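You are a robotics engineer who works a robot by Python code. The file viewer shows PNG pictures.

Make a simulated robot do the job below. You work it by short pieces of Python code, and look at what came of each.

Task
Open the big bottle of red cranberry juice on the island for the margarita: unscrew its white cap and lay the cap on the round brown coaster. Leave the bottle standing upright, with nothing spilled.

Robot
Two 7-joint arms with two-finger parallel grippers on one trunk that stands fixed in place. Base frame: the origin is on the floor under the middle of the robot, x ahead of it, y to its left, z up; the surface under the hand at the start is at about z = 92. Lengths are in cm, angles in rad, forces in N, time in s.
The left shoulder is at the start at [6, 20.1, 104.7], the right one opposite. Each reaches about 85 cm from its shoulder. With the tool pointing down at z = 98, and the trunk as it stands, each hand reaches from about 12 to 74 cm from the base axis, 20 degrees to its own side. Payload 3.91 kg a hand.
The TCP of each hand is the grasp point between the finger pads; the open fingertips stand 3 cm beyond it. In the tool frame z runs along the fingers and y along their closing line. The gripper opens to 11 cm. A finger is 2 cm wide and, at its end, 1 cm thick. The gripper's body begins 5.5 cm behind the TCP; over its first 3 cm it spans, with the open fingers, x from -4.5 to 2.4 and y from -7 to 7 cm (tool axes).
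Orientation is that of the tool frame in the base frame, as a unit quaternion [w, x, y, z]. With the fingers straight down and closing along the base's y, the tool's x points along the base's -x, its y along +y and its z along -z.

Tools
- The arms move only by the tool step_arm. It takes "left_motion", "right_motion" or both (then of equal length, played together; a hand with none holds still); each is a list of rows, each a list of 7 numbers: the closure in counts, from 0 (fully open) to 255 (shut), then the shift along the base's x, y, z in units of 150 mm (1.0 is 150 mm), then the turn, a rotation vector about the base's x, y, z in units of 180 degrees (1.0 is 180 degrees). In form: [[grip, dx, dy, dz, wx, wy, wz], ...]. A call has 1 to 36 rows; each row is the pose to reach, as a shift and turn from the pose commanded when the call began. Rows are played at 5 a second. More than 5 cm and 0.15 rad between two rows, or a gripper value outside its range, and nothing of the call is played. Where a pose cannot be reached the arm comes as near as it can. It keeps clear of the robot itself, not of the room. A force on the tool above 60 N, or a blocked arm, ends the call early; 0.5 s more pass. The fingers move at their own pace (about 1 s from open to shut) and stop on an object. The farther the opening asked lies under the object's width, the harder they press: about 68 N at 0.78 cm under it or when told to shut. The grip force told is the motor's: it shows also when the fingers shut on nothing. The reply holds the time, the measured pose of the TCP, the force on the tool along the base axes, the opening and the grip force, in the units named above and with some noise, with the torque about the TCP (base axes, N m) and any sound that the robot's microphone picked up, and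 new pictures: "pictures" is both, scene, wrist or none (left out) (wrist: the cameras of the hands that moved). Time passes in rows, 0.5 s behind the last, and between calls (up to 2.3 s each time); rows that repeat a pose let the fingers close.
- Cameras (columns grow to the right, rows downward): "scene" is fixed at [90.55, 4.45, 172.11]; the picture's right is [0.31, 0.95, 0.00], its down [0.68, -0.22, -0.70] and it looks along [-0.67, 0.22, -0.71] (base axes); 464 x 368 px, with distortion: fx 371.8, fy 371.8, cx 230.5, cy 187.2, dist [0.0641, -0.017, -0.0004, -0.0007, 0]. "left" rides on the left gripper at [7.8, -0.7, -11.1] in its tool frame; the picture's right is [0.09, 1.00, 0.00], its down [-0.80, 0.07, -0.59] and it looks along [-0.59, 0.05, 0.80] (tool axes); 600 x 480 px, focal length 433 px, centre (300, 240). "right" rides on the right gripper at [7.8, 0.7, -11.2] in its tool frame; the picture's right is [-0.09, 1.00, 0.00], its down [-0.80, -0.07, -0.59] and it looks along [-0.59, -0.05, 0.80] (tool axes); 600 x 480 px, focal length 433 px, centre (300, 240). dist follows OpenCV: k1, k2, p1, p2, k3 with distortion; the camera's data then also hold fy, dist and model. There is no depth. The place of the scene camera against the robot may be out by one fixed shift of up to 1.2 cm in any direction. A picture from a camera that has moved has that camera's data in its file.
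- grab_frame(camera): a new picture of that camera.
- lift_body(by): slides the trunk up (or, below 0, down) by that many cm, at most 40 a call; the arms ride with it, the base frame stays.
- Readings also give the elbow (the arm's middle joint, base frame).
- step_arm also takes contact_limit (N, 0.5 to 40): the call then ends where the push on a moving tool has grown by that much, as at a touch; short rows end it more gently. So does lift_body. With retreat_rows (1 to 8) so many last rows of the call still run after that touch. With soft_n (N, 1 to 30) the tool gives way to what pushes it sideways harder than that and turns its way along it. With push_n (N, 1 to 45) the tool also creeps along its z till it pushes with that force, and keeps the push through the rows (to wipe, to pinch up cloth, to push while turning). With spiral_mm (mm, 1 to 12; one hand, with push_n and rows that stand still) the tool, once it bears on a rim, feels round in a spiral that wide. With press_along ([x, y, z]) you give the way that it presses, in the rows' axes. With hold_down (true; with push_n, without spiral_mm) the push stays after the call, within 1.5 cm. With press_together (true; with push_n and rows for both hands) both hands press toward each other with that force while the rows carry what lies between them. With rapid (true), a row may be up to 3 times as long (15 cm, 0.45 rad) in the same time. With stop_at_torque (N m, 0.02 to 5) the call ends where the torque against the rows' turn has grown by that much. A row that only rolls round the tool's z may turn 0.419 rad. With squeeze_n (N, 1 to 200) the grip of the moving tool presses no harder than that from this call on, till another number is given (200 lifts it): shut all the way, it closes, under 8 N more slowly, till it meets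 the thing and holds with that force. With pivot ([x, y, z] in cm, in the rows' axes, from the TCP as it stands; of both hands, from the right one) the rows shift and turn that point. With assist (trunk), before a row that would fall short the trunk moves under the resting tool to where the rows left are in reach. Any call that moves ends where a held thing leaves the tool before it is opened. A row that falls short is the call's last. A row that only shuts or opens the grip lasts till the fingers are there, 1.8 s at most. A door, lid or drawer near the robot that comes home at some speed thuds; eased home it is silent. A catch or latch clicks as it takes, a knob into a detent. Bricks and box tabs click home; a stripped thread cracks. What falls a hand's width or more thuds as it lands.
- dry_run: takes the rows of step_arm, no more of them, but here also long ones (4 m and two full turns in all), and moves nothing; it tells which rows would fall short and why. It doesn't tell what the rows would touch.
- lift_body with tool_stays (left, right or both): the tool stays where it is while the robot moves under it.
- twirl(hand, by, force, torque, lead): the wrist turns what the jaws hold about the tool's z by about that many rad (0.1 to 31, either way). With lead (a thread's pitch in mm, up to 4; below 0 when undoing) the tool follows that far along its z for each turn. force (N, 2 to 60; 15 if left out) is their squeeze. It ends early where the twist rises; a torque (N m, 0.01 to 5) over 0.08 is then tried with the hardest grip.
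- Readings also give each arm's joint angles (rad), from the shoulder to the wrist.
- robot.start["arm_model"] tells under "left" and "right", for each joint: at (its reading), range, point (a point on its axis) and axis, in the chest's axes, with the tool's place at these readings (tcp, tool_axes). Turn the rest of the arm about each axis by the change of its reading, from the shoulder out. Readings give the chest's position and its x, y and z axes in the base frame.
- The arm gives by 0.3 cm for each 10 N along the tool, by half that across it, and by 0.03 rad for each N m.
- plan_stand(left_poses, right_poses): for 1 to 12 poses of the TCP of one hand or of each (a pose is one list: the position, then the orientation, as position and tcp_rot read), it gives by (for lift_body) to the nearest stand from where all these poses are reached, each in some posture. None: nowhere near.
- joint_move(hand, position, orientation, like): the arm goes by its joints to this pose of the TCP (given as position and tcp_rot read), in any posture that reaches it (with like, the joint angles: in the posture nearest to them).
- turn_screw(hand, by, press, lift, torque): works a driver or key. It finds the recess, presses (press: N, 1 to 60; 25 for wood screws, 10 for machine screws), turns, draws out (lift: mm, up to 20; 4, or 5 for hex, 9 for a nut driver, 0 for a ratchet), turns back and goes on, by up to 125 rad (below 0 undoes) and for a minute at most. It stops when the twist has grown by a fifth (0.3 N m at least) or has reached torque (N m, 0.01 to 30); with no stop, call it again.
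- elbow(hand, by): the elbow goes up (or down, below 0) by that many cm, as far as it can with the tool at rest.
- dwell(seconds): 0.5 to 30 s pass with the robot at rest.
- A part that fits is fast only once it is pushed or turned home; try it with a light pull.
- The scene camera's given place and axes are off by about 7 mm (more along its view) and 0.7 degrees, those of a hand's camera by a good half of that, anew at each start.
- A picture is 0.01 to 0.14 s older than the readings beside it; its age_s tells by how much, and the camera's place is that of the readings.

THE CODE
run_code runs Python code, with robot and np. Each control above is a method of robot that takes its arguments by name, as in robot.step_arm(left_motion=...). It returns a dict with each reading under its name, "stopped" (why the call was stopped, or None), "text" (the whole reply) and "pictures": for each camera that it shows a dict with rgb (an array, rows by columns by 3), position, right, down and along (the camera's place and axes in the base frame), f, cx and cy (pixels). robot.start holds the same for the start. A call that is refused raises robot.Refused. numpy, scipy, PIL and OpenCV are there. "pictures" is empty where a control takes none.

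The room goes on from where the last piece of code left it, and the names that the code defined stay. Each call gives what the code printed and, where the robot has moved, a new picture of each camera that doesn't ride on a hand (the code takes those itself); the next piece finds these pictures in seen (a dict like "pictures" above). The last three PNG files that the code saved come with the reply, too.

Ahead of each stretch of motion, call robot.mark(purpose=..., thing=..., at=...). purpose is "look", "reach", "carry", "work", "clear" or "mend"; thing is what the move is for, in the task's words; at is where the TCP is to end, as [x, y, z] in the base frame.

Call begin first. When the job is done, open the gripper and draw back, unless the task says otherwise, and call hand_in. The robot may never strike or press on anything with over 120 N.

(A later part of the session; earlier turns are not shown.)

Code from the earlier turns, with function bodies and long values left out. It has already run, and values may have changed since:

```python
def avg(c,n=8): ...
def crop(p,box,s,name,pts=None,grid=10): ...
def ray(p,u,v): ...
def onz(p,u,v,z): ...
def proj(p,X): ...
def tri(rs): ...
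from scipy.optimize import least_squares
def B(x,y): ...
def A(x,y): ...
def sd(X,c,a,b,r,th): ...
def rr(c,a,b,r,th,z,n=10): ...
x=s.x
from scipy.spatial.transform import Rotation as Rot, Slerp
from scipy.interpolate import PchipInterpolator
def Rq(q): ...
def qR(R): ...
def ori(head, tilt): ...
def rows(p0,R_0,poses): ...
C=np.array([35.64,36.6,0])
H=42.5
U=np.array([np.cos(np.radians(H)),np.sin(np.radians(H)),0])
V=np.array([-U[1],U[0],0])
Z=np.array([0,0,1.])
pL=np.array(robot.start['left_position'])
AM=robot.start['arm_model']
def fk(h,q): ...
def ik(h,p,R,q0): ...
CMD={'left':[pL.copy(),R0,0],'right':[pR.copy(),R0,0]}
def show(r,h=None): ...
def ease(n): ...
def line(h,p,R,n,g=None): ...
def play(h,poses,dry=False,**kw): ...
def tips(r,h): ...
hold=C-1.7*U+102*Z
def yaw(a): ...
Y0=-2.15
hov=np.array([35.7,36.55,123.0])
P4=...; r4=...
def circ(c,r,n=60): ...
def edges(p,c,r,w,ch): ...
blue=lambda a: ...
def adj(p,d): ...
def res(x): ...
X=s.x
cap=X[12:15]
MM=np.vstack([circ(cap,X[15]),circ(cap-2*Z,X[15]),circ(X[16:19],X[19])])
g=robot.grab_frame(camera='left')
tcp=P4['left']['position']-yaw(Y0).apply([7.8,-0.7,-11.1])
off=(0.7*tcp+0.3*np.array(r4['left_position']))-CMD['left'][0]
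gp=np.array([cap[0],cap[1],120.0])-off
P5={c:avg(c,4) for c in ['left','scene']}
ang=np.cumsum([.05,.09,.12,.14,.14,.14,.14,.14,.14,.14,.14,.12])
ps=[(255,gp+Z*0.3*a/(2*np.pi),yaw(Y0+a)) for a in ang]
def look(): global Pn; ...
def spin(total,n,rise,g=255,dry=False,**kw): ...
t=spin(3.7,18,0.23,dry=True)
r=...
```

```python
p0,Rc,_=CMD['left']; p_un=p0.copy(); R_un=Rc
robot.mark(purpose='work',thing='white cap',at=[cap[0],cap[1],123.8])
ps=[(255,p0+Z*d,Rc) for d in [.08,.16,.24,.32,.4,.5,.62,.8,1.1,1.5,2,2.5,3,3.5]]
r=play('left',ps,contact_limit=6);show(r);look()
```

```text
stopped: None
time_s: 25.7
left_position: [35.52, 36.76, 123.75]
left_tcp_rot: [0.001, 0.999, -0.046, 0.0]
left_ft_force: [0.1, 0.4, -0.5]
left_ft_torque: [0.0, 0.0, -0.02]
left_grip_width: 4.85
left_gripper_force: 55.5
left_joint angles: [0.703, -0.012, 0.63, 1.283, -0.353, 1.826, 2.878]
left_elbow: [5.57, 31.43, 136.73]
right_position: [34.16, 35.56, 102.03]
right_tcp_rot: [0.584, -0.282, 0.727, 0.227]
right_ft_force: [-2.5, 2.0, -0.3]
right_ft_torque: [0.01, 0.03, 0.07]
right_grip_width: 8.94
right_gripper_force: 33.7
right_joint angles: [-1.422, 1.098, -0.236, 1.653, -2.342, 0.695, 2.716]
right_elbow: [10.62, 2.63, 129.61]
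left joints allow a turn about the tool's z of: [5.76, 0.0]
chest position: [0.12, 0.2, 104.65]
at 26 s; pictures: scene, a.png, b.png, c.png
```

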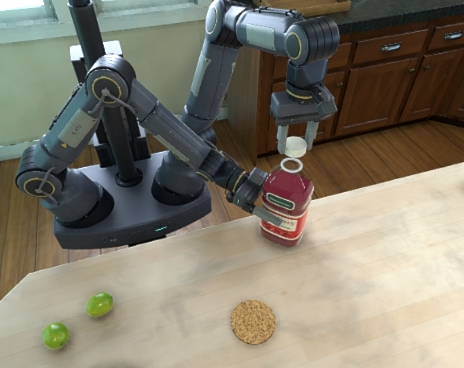

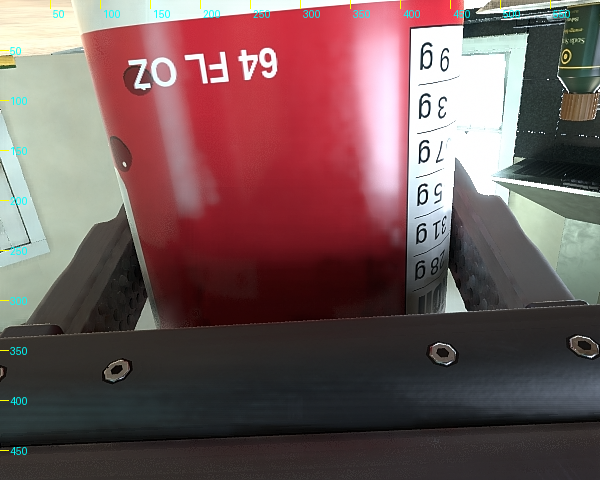

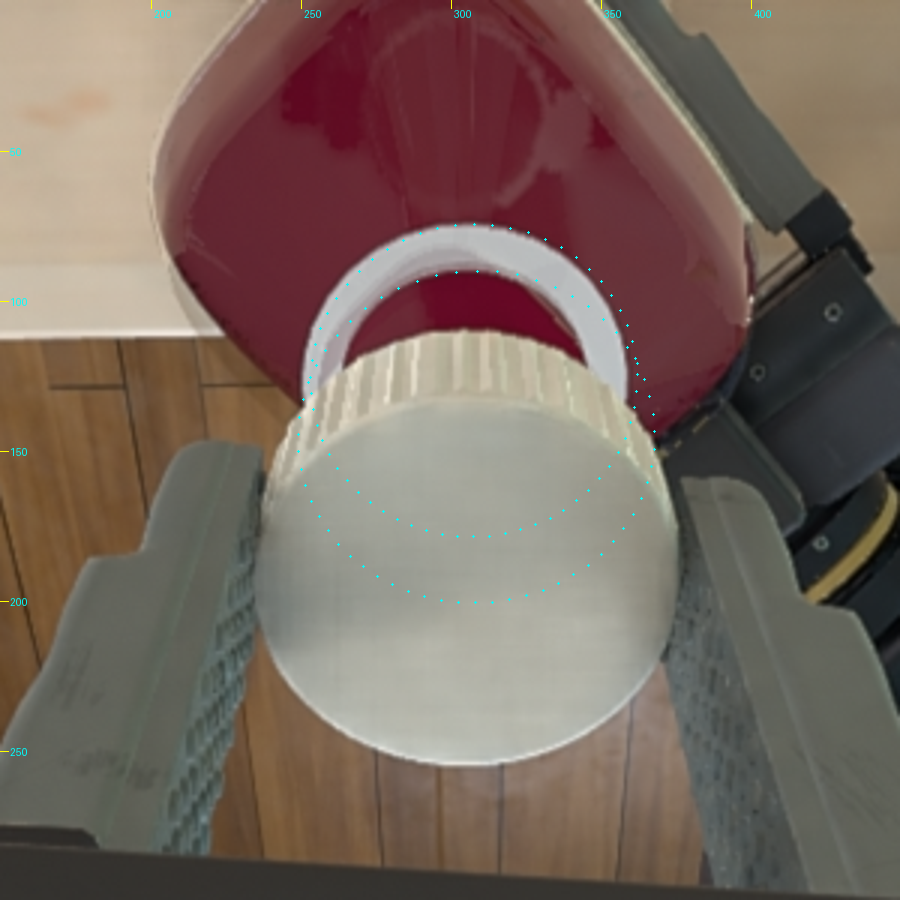

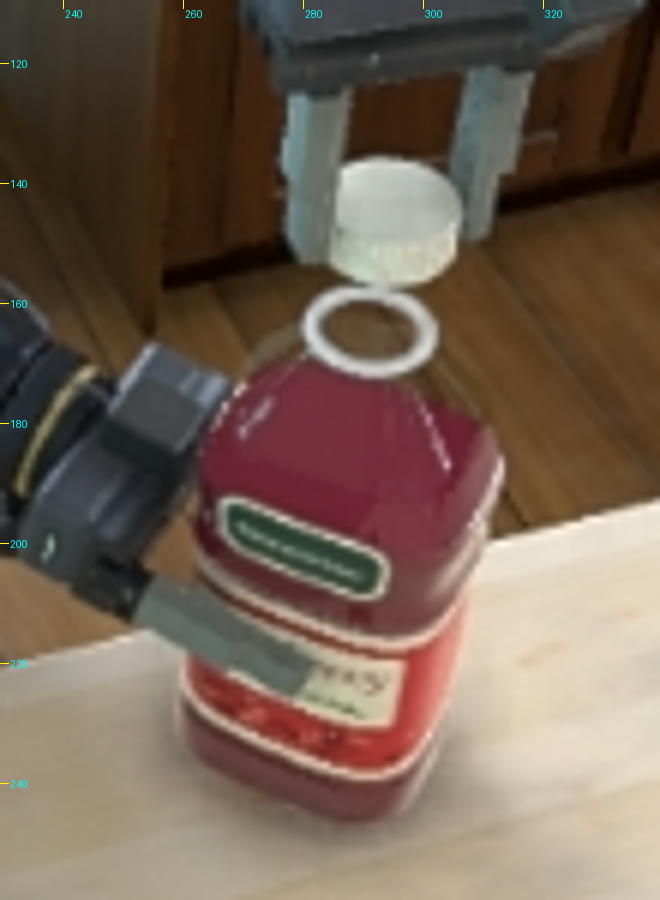

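```python
r6=r
def sim(h,q,ps):
    out=[]
    for g,p,R in ps:
        q,e=ik(h,p,R,np.array(q)); out.append((q,fk(h,q)[2]))
    return out
t_=ease(22)
o=sim('left',robot.start['left_joint angles'],[(0,pL+(hov-pL)*t,yaw(Y0*t)) for t in t_]);print(o[-1][0].round(2),o[-1][1][3].round(1),r4['left_joint angles'])
def bez(Ps,t):
    Ps=[np.array(p,float) for p in Ps]
    while len(Ps)>1: Ps=[a+(b-a)*t for a,b in zip(Ps,Ps[1:])]
    return Ps[0]
co=np.array([X[16],X[17],0])-off*[1,1,0]
p0,Rc,_=CMD['left']
path=[p0,p0+(co-p0)*[.6,.6,0]+Z*1.5,co+Z*122,co+Z*109]
ps1=[(255,bez(path,t),Rot.from_euler('z',-1.0*t)*Rc) for t in ease(14)]
ps2=[(255,co+Z*z,ps1[-1][2]) for z in [106,103,100,98,96]]
neck=np.array([35.6,36.7,118.5])
def dseg(a,b,p): t=np.clip((p-a)@(b-a)/((b-a)@(b-a)),0,1); return np.linalg.norm(a+t*(b-a)-p)
for (g,p,R),(q,pts) in zip(ps1+ps2,sim('left',r['left_joint angles'],ps1+ps2)):
    print(p.round(1),q.round(2),pts[3].round(1),round(dseg(pts[1],pts[3],neck),1),round(dseg(pts[3],pts[5],neck),1))
print(play('left',ps1+ps2,dry=True))
```

```text
[ 0.83 -0.01  0.74  1.31 -0.35  1.79 -2.32] [  5.7  31.3 136.6] [0.733, -0.019, 0.66, 1.318, -0.351, 1.801, -2.311]
[ 36.2  36.4 123.7] [ 0.69  0.01  0.64  1.27 -0.37  1.82  2.88] [  6.4  31.9 136.4] 31.3 24.8
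[ 37.7  35.3 123.9] [ 0.64  0.06  0.67  1.24 -0.4   1.84  2.91] [  7.8  32.8 136. ] 30.3 24.4
[ 40.   33.6 124. ] [ 0.56  0.14  0.71  1.18 -0.46  1.87  2.94] [ 10.2  33.9 135.3] 28.6 23.7
[ 42.7  31.6 124. ] [ 0.46  0.24  0.74  1.11 -0.53  1.9   2.96] [ 13.3  34.7 134.4] 26.2 22.5
[ 45.5  29.4 123.7] [ 0.36  0.35  0.75  1.03 -0.6   1.93  2.94] [ 16.8  34.7 133.3] 23.3 20.9
[ 48.4  27.2 123. ] [ 0.27  0.45  0.75  0.95 -0.66  1.94  2.89] [ 20.1  34.1 132.1] 20.5 18.9
[ 50.9  25.3 121.8] [ 0.2   0.53  0.75  0.89 -0.72  1.94  2.82] [ 22.9  33.2 130.9] 18.0 17.1
[ 53.1  23.7 120.1] [ 0.16  0.61  0.76  0.85 -0.76  1.92  2.75] [ 25.1  32.4 129.8] 16.0 15.4
[ 54.7  22.5 118. ] [ 0.15  0.66  0.76  0.85 -0.78  1.89  2.67] [ 26.6  32.  128.8] 14.5 14.1
[ 55.7  21.7 115.6] [ 0.16  0.7   0.77  0.88 -0.8   1.83  2.6 ] [ 27.5  32.1 128. ] 13.3 12.9
[ 56.4  21.2 113.2] [ 0.18  0.72  0.78  0.94 -0.81  1.78  2.55] [ 28.   32.5 127.3] 12.4 11.8
[ 56.6  21.  111.1] [ 0.21  0.73  0.79  0.99 -0.81  1.73  2.51] [ 28.2  33.  126.8] 11.7 11.0
[ 56.7  20.9 109.6] [ 0.23  0.74  0.79  1.03 -0.82  1.69  2.48] [ 28.3  33.4 126.4] 11.2 10.4
[ 56.7  20.9 109. ] [ 0.24  0.75  0.79  1.04 -0.82  1.67  2.47] [ 28.4  33.6 126.3] 11.1 10.1
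[ 56.7  20.9 106. ] [ 0.27  0.76  0.79  1.12 -0.83  1.6   2.49] [ 28.5  34.3 125.7] 10.4 9.0
[ 56.7  20.9 103. ] [ 0.3   0.78  0.78  1.18 -0.84  1.53  2.51] [ 28.8  34.9 124.9] 9.5 7.8
[ 56.7  20.9 100. ] [ 0.32  0.81  0.76  1.24 -0.86  1.46  2.53] [ 29.2  35.3 124.1] 8.6 6.5
[56.7 20.9 98. ] [ 0.34  0.83  0.75  1.26 -0.88  1.41  2.55] [ 29.6  35.6 123.4] 7.8 5.6
[56.7 20.9 96. ] [ 0.35  0.85  0.74  1.29 -0.9   1.37  2.56] [ 30.   35.8 122.7] 7.1 4.8
left hand would fall short: row 8, 9, 10, 11, 12, 13, 14, 15, 16, 17, 18, 19 (row 8: the arm would meet the other arm; short by 3.0 cm and 0.105 rad; no clear posture reaches the last pose from here; it does with the tool turned by [-0.157, -0.506, 0.0] rad about the base axes; with assist the robot looks for a place from which the rows are in reach)
at 26 s; pictures: scene
```

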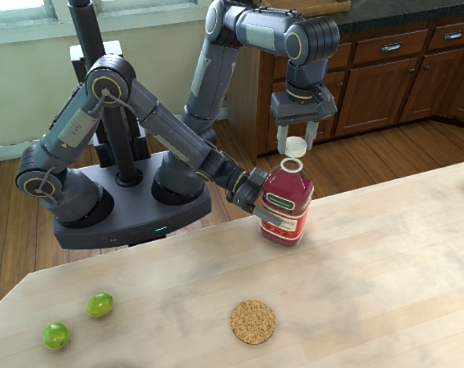

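```python
rest=np.array([30,-3,122.])
ks=[0,7,18]
# first straight back along the flats, then away to the right
pu=PchipInterpolator([-1,0,3,7,13,18,19],[-1.7,-1.7,-4.2,-11,-25,(rest-C)@U,(rest-C)@U])
def sm(t): t=np.clip(t,0,1); return t*t*(3-2*t)
pz=PchipInterpolator([-1,0,7,13,18,19],[102,102,105,116,122,122])
pt=PchipInterpolator([-1,0,7,13,18,19],[12,12,34,64,75,75])
ps=[(0,hold,ori(H,12))]*1
for k in range(1,19):
    s_=sm((k-6)/12)
    ps.append((0,C+U*float(pu(k))+V*((rest-C)@V)*s_+Z*float(pz(k)),ori(H+(10-H)*s_,float(pt(k)))))
for g,p,R in ps:
    tp=p+R.apply([[0,-5.5,3],[0,5.5,3]])-C
    print(p.round(1),(p+R.apply([0,0,-20.5])).round(1),np.c_[tp@U,tp@V].round(1).tolist())
print(play('right',ps,dry=True))
```

```text
[ 34.4  35.5 102. ] [ 19.6  21.9 106.3] [[1.2, -5.5], [1.2, 5.5]]
[ 34.1  35.2 102.1] [ 19.3  21.7 106.6] [[0.8, -5.5], [0.8, 5.5]]
[ 33.4  34.5 102.3] [ 18.8  21.1 107.5] [[-0.2, -5.5], [-0.2, 5.5]]
[ 32.5  33.8 102.7] [ 18.2  20.6 108.9] [[-1.3, -5.5], [-1.3, 5.5]]
[ 31.6  32.9 103.1] [ 17.5  20.  110.7] [[-2.7, -5.5], [-2.7, 5.5]]
[ 30.3  31.8 103.7] [ 16.7  19.3 112.6] [[-4.5, -5.5], [-4.5, 5.5]]
[ 29.   30.5 104.3] [ 15.9  18.5 114.5] [[-6.4, -5.5], [-6.4, 5.5]]
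[ 27.9  28.8 105. ] [ 15.2  17.5 116.5] [[-8.6, -6.0], [-8.5, 5.0]]
[ 27.2  26.3 106.1] [ 14.9  16.  118.9] [[-11.1, -7.5], [-10.6, 3.5]]
[ 26.8  23.1 107.8] [ 15.   14.1 122.1] [[-14.0, -9.6], [-13.0, 1.3]]
[ 26.6  19.4 109.9] [ 15.6  12.  125.6] [[-17.2, -12.3], [-15.6, -1.4]]
[ 26.7  15.5 112.2] [ 16.6   9.6 129. ] [[-20.3, -15.3], [-18.0, -4.5]]
[ 27.1  11.6 114.3] [ 18.    7.1 132.1] [[-23.3, -18.4], [-20.2, -7.8]]
[ 27.9   8.  116. ] [ 19.6   4.6 134.4] [[-25.7, -21.5], [-21.9, -11.1]]
[ 28.7   4.8 117.5] [ 21.2   2.2 136.4] [[-27.8, -24.3], [-23.3, -14.3]]
[ 29.3   1.8 119.1] [ 2.260e+01 -1.000e-01  1.384e+02] [[-29.8, -26.8], [-24.8, -17.0]]
[ 29.7  -0.7 120.6] [ 23.7  -2.  140.1] [[-31.6, -28.7], [-26.0, -19.2]]
[ 29.9  -2.4 121.6] [ 24.5  -3.4 141.3] [[-32.8, -30.0], [-27.0, -20.6]]
[ 30.  -3. 122.] [ 24.8  -3.9 141.8] [[-33.2, -30.4], [-27.3, -21.2]]
every row is in reach
at 26 s; pictures: scene
```

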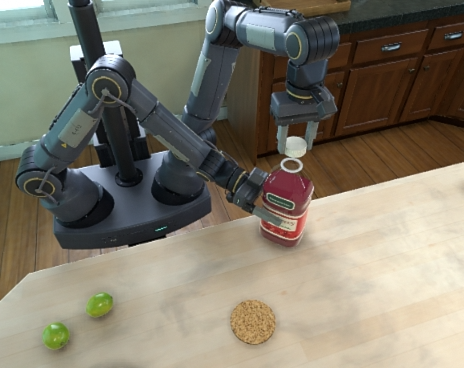

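```python
robot.mark(purpose='clear',thing='bottle of red cranberry juice',at=list(rest))
r=play('right',ps[:1]);show(r,'right')
if r['right_grip_width']>10.8 and not r['stopped']:
    r=play('right',ps[1:]);show(r)
print(play('left',ps1+ps2,dry=True))
def ik_el(h,p,R,q0,ey):
    rg=np.array(AM[h]['range'])
    def f(q):
        pp,RR,pts=fk(h,q); return np.r_[pp-p,30*(RR*R.inv()).as_rotvec(),0.3*(pts[3][1]-ey)]
    return least_squares(f,q0,bounds=(rg[:,0],rg[:,1])).x
for ey in [31,28,25,22,19]:
    q=ik_el('left',p0,Rc,np.array(r['left_joint angles']),ey); e0=fk('left',q)[2][3]
    o=sim('left',q,ps1+ps2); pts=o[-1][1]
    print(q.round(2),e0.round(2),'->',pts[3].round(1),round(dseg(pts[3],pts[5],neck),1))
look()
```

```text
stopped: None
time_s: 26.8
right_position: [34.18, 35.57, 102.0]
right_tcp_rot: [0.585, -0.282, 0.725, 0.228]
right_ft_force: [-0.8, -0.5, -0.8]
right_mean force: [-0.62, 0.3, -0.08]
right_ft_torque: [0.02, 0.01, -0.02]
right_grip_width: 10.96
right_gripper_force: 0.1
right_joint angles: [-1.421, 1.1, -0.234, 1.655, -2.349, 0.702, 2.721]
right_elbow: [10.29, 2.47, 129.0]
right joints allow a turn about the tool's z of: [1.396, -0.524]
chest position: [0.15, 0.17, 104.65]
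stopped: None
time_s: 31.3
left_position: [35.54, 36.75, 123.79]
left_tcp_rot: [0.001, 0.999, -0.046, -0.001]
left_ft_force: [-1.0, 0.3, 0.3]
left_ft_torque: [0.01, 0.03, 0.0]
left_grip_width: 4.85
left_gripper_force: 55.1
left_joint angles: [0.705, -0.01, 0.627, 1.281, -0.351, 1.826, 2.873]
left_elbow: [5.57, 31.43, 136.73]
right_position: [29.8, -3.09, 122.3]
right_tcp_rot: [0.132, -0.087, 0.987, 0.011]
right_ft_force: [0.8, 0.4, 0.1]
right_ft_torque: [-0.01, 0.02, 0.01]
right_grip_width: 10.96
right_gripper_force: 0.0
right_joint angles: [-1.04, 0.073, -0.052, 1.628, -0.382, 1.545, 0.794]
right_elbow: [6.98, -29.8, 136.98]
right joints allow a turn about the tool's z of: [2.094, -3.84]
chest position: [0.15, 0.1, 104.71]
every row is in reach
[ 1.4  -0.02  1.3   1.28 -0.34  1.81  2.86] [  5.95  31.   136.73] -> [ 30.4  37.2 120.8] 2.8
[ 1.68 -0.11  1.45  1.28 -0.23  1.78  2.76] [  6.49  28.   137.61] -> [ 26.3   0.  123. ] 25.0
[ 1.77 -0.21  1.4   1.28 -0.13  1.76  2.65] [  7.45  25.   138.17] -> [ 26.3   0.  123. ] 25.0
[ 1.85 -0.3   1.33  1.28 -0.01  1.76  2.54] [  8.85  22.   138.39] -> [ 26.3   0.  123. ] 25.0
[ 1.93 -0.4   1.26  1.28  0.11  1.76  2.43] [ 10.79  19.   138.21] -> [ 26.3   0.  123. ] 25.0
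at 31 s; pictures: scene, a.png, b.png, c.png
```

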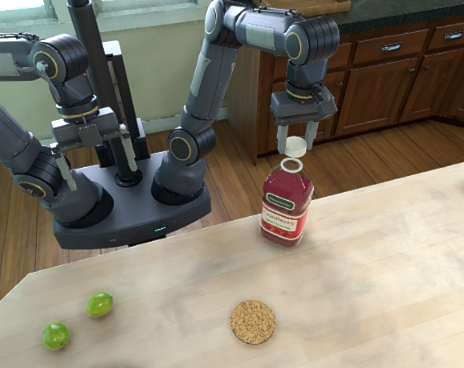

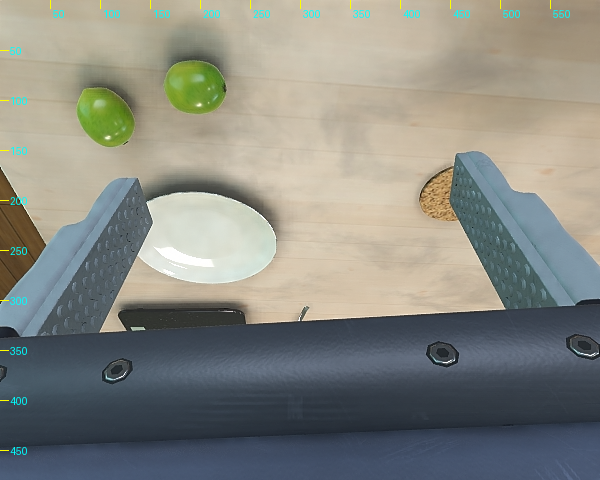

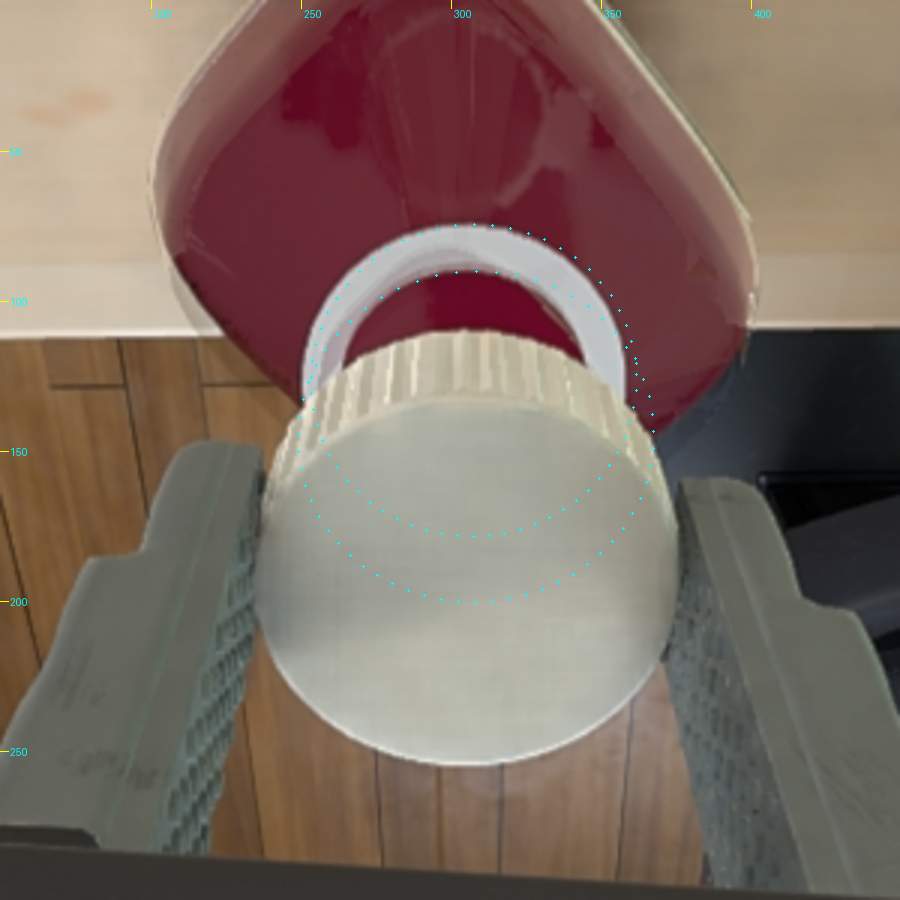

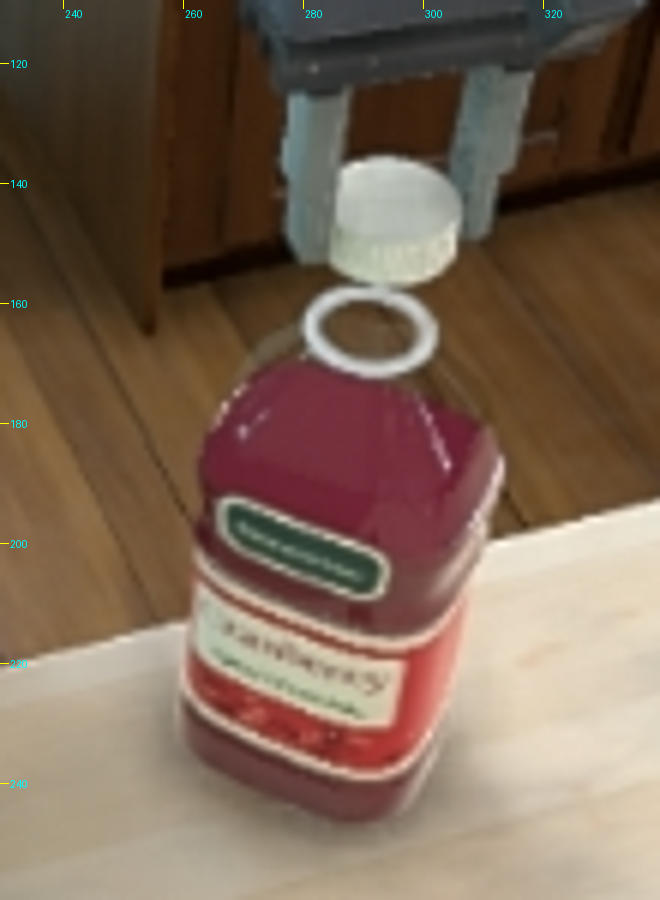

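```python
robot.mark(purpose='carry',thing='white cap',at=[X[16],X[17],95.9])
mid=np.array([54.0,23.0,119.5])
psa=[(255,bez([p0,p0+(mid-p0)*[.7,.7,0]+Z*1.2,mid],t),Rot.from_euler('z',-0.9*t)*Rc) for t in ease(10)]
t=play('left',psa,dry=True);print(t)
if t.startswith('every'):
    r=play('left',psa);show(r)
    q=np.array(r['left_joint angles']);pts=fk('left',q)[2];print(dseg(pts[3],pts[5],neck))
    Rm=CMD['left'][1]
    psb=[(255,bez([mid,co+Z*116,co+Z*108,co+Z*96],t),Rm) for t in ease(12)]
    for ey in [pts[3][1],28,25,22]:
        q2=ik_el('left',mid,Rm,q,ey); e0=fk('left',q2)[2][3]
        pt_=sim('left',q2,psb)[-1][1]
        print(q2.round(2),e0.round(2),'->',pt_[3].round(1),round(dseg(pt_[3],pt_[5],neck),1))
```

```text
every row is in reach
stopped: None
time_s: 33.8
left_position: [54.09, 22.92, 119.56]
left_tcp_rot: [-0.001, 0.88, -0.474, -0.001]
left_ft_force: [-1.0, 1.3, 0.8]
left_ft_torque: [0.01, 0.02, 0.01]
left_grip_width: 4.85
left_gripper_force: 54.9
left_joint angles: [0.099, 0.623, 0.672, 0.827, -0.724, 1.904, 2.449]
left_elbow: [25.54, 31.33, 129.97]
right_position: [29.9, -3.1, 122.44]
right_tcp_rot: [0.132, -0.087, 0.987, 0.011]
right_ft_force: [0.0, -0.6, 0.1]
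right_ft_torque: [0.01, -0.05, 0.02]
right_grip_width: 10.96
right_gripper_force: 0.0
right_joint angles: [-1.042, 0.072, -0.052, 1.63, -0.382, 1.546, 0.796]
right_elbow: [7.27, -29.69, 137.47]
left joints allow a turn about the tool's z of: [5.411, -0.524]
chest position: [0.18, 0.07, 104.84]
15.612493974544691
[ 0.1   0.62  0.65  0.83 -0.71  1.9   2.43] [ 25.65  31.28 129.92] -> [ 29.6  34.2 124.4] 6.7
[-0.1   0.57  0.19  0.83 -0.45  1.83  2.32] [ 24.21  28.   132.15] -> [ 28.9  29.1 128. ] 11.7
[-0.28  0.57 -0.2   0.83 -0.25  1.79  2.22] [ 23.6   25.   133.23] -> [ 28.6  24.7 129.5] 15.0
[-0.43  0.6  -0.54  0.83 -0.06  1.77  2.12] [ 23.46  22.   133.68] -> [ 28.6  20.4 130. ] 17.7
at 34 s; pictures: scene
```

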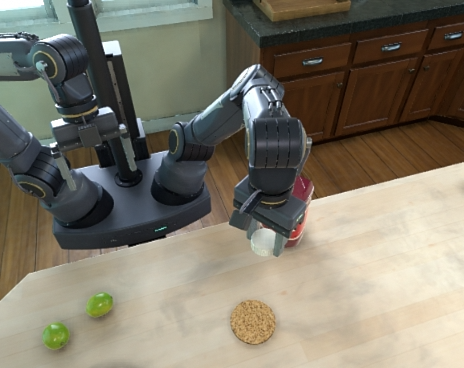

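```python
robot.mark(purpose='carry',thing='white cap',at=[X[16],X[17],95.9])
r=robot.elbow(hand='left',by=3.4);show(r,'left')
q=np.array(r['left_joint angles'])
psb=[(255,bez([mid,co+Z*116,co+Z*108,co+Z*100],t),Rm) for t in ease(9)]
pt_=sim('left',q,psb)[-1][1];d=dseg(pt_[3],pt_[5],neck);print(pt_[3],d)
t=play('left',psb,dry=True);print(t)
if d>13 and t.startswith('every') and np.linalg.norm(np.array(r['left_position'])-mid)<0.5:
    r=play('left',psb);show(r,'left')
    pts=fk('left',r['left_joint angles'])[2];print(dseg(pts[3],pts[5],neck))
    Pn={c:avg(c,4) for c in ['left','scene']}
    tp=np.array(r['left_position'])
    crop(Pn['left'],(100,0,500,300),3,'b.png',proj(adj(Pn['left'],X[:6]),np.vstack([circ(X[16:19],5),circ([tp[0],tp[1],92.5],2.4)])),50)
```

```text
stopped: None
time_s: 35.1
left_position: [54.07, 22.73, 119.51]
left_tcp_rot: [0.0, 0.881, -0.473, 0.0]
left_ft_force: [1.0, 0.3, -0.3]
left_ft_torque: [0.02, -0.01, 0.01]
left_grip_width: 4.85
left_gripper_force: 54.9
left_joint angles: [-0.204, 0.564, -0.007, 0.826, -0.349, 1.806, 2.278]
left_elbow: [23.67, 26.41, 132.96]
chest position: [0.18, 0.04, 104.82]
[ 27.56113942  26.86507015 129.94772337] 14.473516217890678
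every row is in reach
stopped: None
time_s: 37.4
left_position: [56.59, 20.8, 100.13]
left_tcp_rot: [0.0, 0.881, -0.473, 0.0]
left_ft_force: [0.0, 0.3, -0.1]
left_ft_torque: [0.0, -0.01, -0.01]
left_grip_width: 4.85
left_gripper_force: 55.1
left_joint angles: [-0.126, 0.689, -0.049, 1.241, -0.335, 1.26, 2.353]
left_elbow: [27.31, 26.77, 130.14]
left joints allow a turn about the tool's z of: [5.76, -1.047]
chest position: [0.19, 0.05, 104.82]
14.93546564318764
at 37 s; pictures: scene, b.png
```

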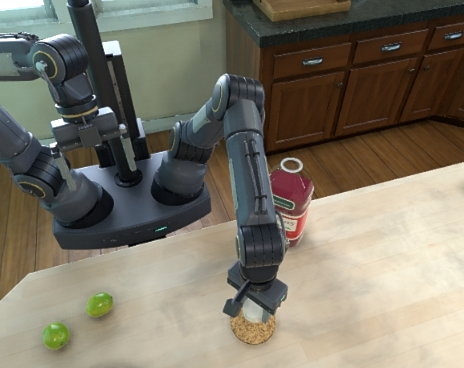

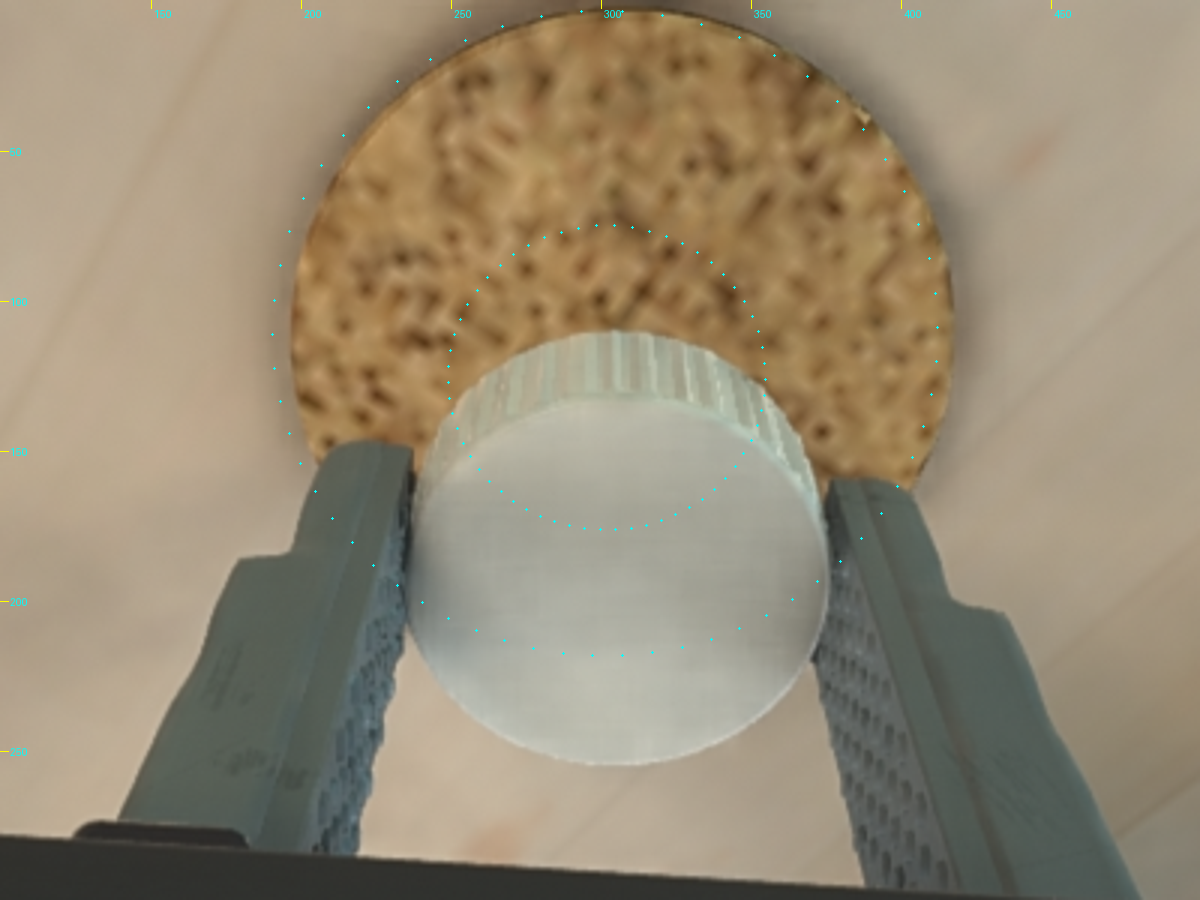

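```python
ps=[(255,co+Z*z,Rm) for z in [99.5,99,98.5,98,97.5,97,96.6,96.3,96.1,95.95,95.8,95.65,95.5,95.35,95.2,95.05]]
r=play('left',ps,contact_limit=3);show(r,'left')
Pn={c:avg(c,4) for c in ['left','scene']}
crop(Pn['left'],(100,0,500,300),3,'b.png',None,50)
crop(Pn['scene'],(210,270,300,360),8,'c.png',None,50)
```

```text
stopped: stopped in row 13 (left hand): the force on the tool changed by as much as was asked; the commanded pose now lies on the row's line, as far along as the tool got
time_s: 40.4
left_position: [56.6, 20.77, 95.85]
left_tcp_rot: [0.0, 0.881, -0.473, 0.0]
left_ft_force: [0.3, -0.1, -0.6]
left_ft_torque: [0.01, 0.03, -0.03]
left_grip_width: 4.85
left_gripper_force: 54.8
left_joint angles: [-0.106, 0.731, -0.065, 1.302, -0.337, 1.152, 2.356]
left_elbow: [28.18, 26.58, 129.21]
left joints allow a turn about the tool's z of: [5.76, -1.222]
chest position: [0.19, 0.05, 104.82]
stopped in row 13 (left hand): the force on the tool changed by as much as was asked; the commanded pose now lies on the row's line, as far along as the tool got
at 40 s; pictures: scene, b.png, c.png
```

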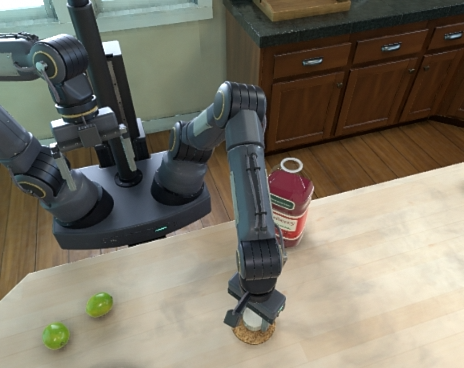

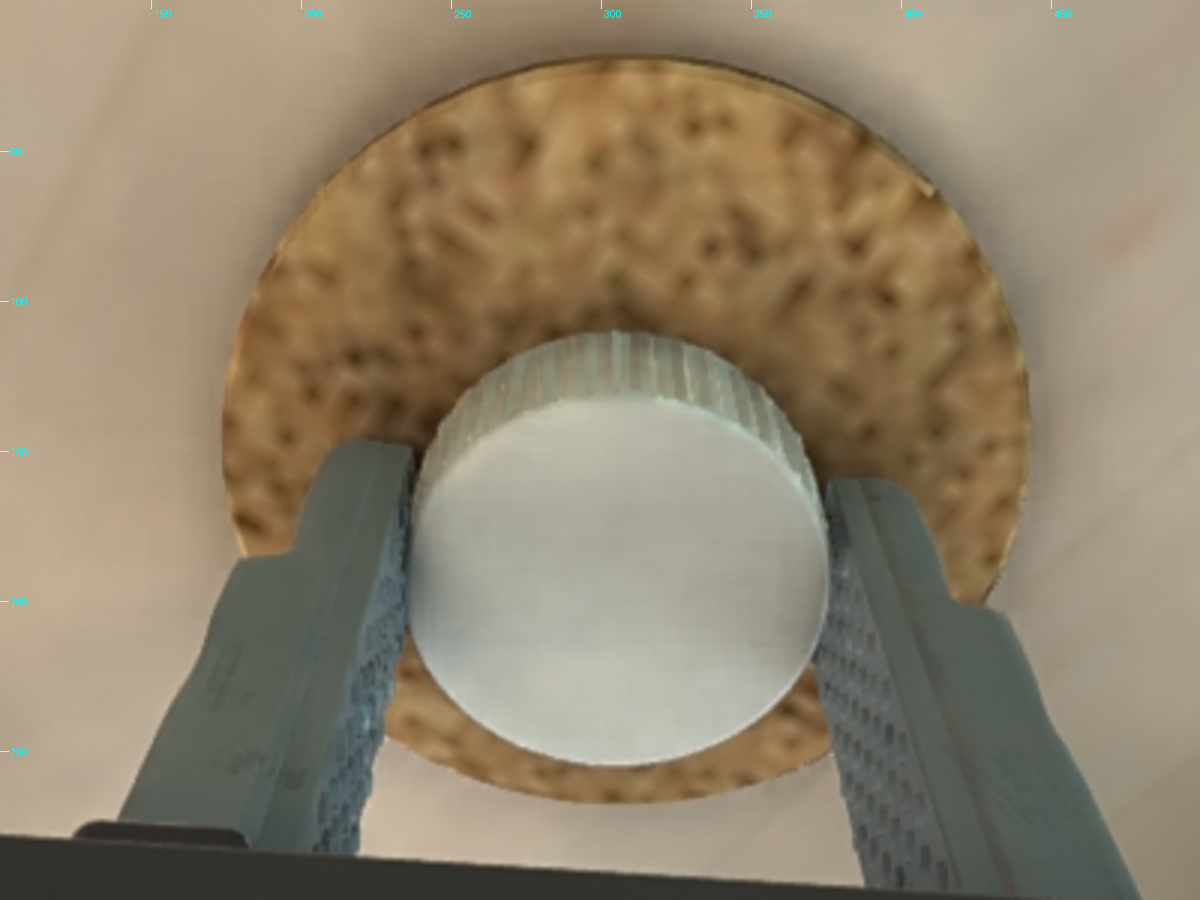

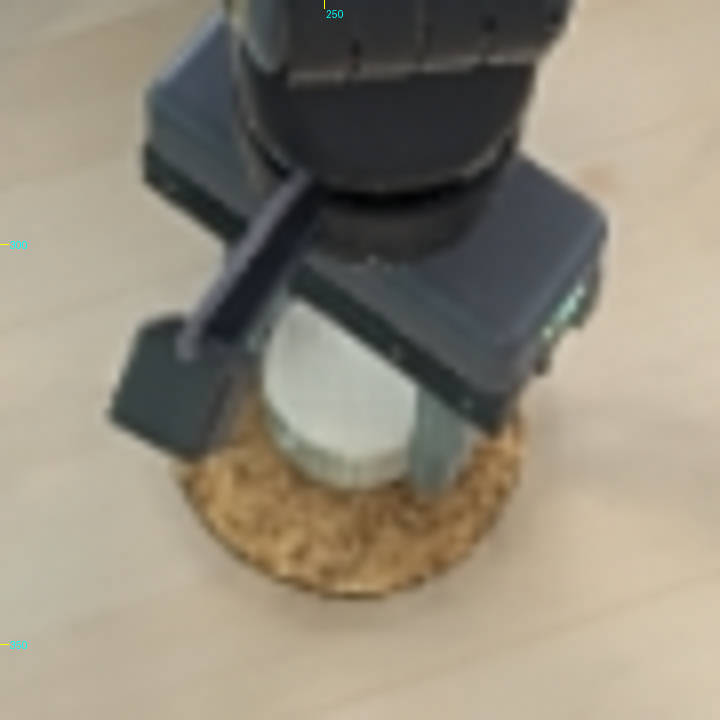

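```python
p1,R1,_=CMD['left']; end=np.array([47,19,118.])
ps=[(80,p1,R1)]+[(80*(1-min(1,2*t)),bez([p1,p1+Z*14,end],t),R1) for t in ease(10)]
t=play('left',ps,dry=True);print(t)
print(min(dseg(p[3],p[5],neck) for q,p in sim('left',r['left_joint angles'],ps)))
if t.startswith('every'):
    robot.mark(purpose='clear',thing='white cap',at=list(end))
    r=play('left',ps);show(r)
Pn={c:avg(c,4) for c in ['left','scene']}
crop(Pn['left'],(0,0,600,480),1,'b.png',None,0)
crop(Pn['scene'],(0,0,464,368),3,'c.png',proj(Pn['scene'],rr(x[:2],*x[2:6],92)),0)
```

```text
every row is in reach
13.811915112656404
stopped: None
time_s: 43.5
left_position: [47.12, 19.03, 117.96]
left_tcp_rot: [0.0, 0.879, -0.477, -0.001]
left_ft_force: [0.1, -0.2, 0.9]
left_ft_torque: [-0.01, 0.01, 0.0]
left_grip_width: 11.02
left_gripper_force: 0.0
left_joint angles: [-0.335, 0.353, -0.052, 1.23, -0.318, 1.658, 2.423]
left_elbow: [17.29, 27.2, 135.93]
right_position: [29.92, -3.11, 122.43]
right_tcp_rot: [0.132, -0.087, 0.987, 0.011]
right_ft_force: [0.6, 0.4, 0.5]
right_ft_torque: [0.0, 0.01, 0.0]
right_grip_width: 10.96
right_gripper_force: 0.0
right_joint angles: [-1.04, 0.073, -0.052, 1.628, -0.382, 1.546, 0.794]
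right_elbow: [7.26, -29.73, 137.37]
left joints allow a turn about the tool's z of: [5.76, -0.698]
chest position: [0.16, 0.05, 104.82]
at 44 s; pictures: scene, b.png, c.png
```

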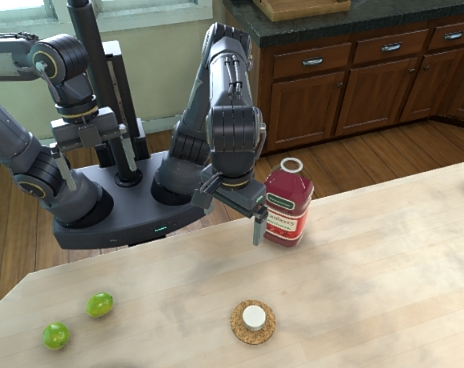

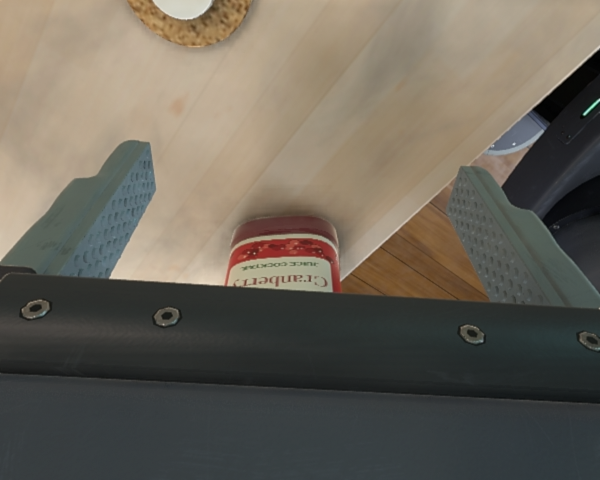

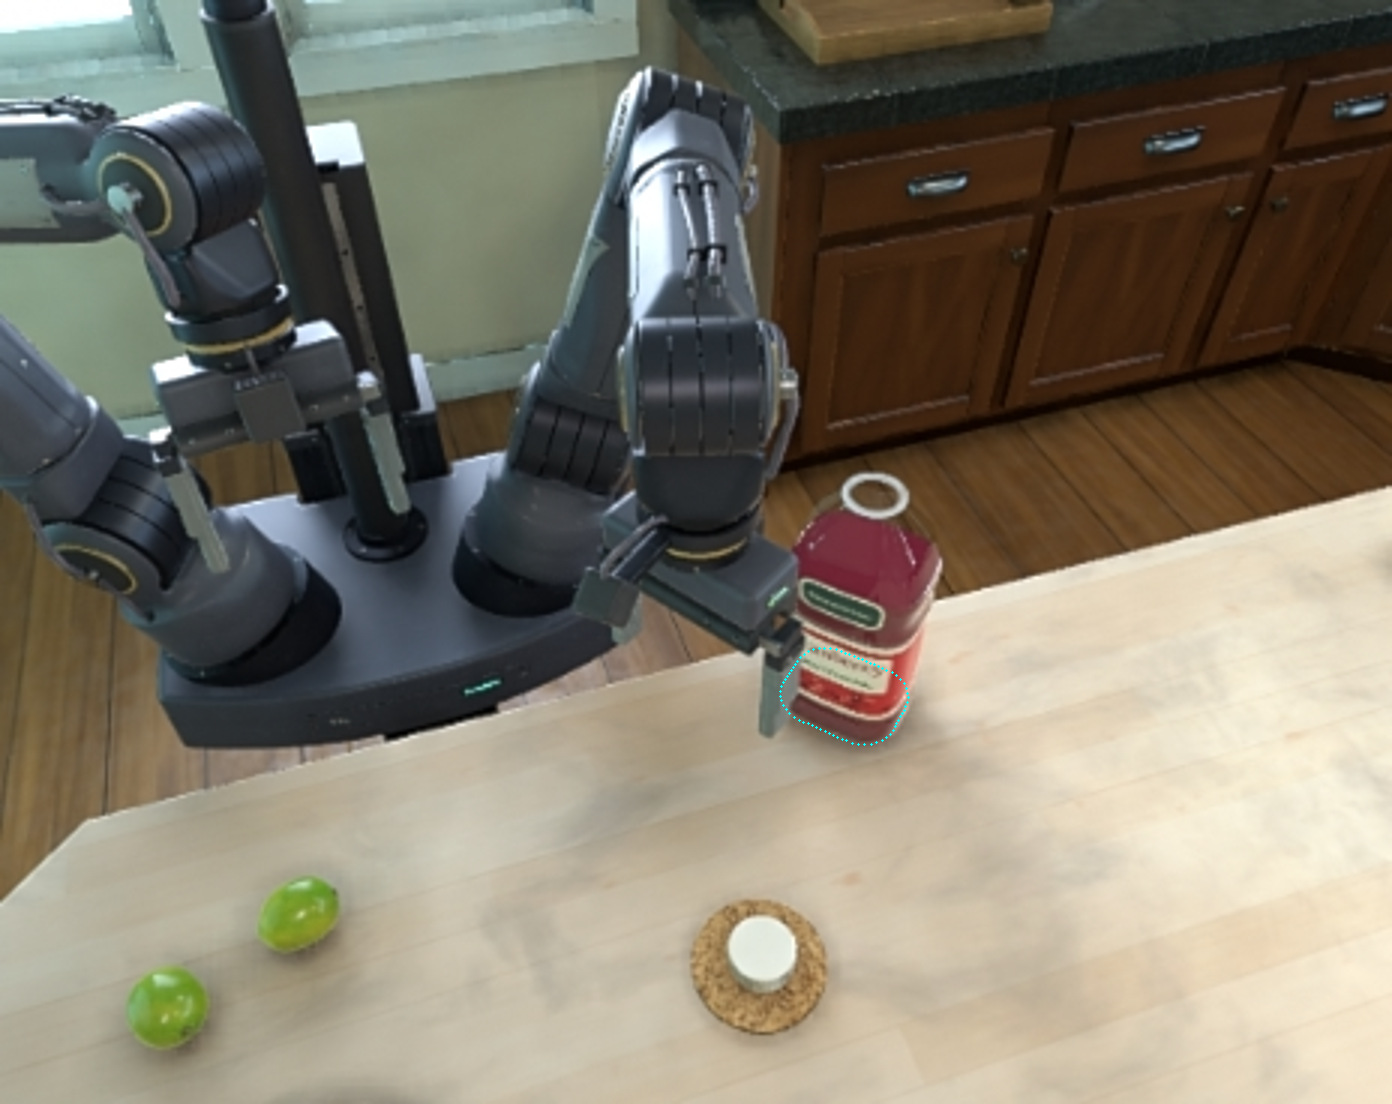

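Request:
hand_in()

```text
Handed in.
```

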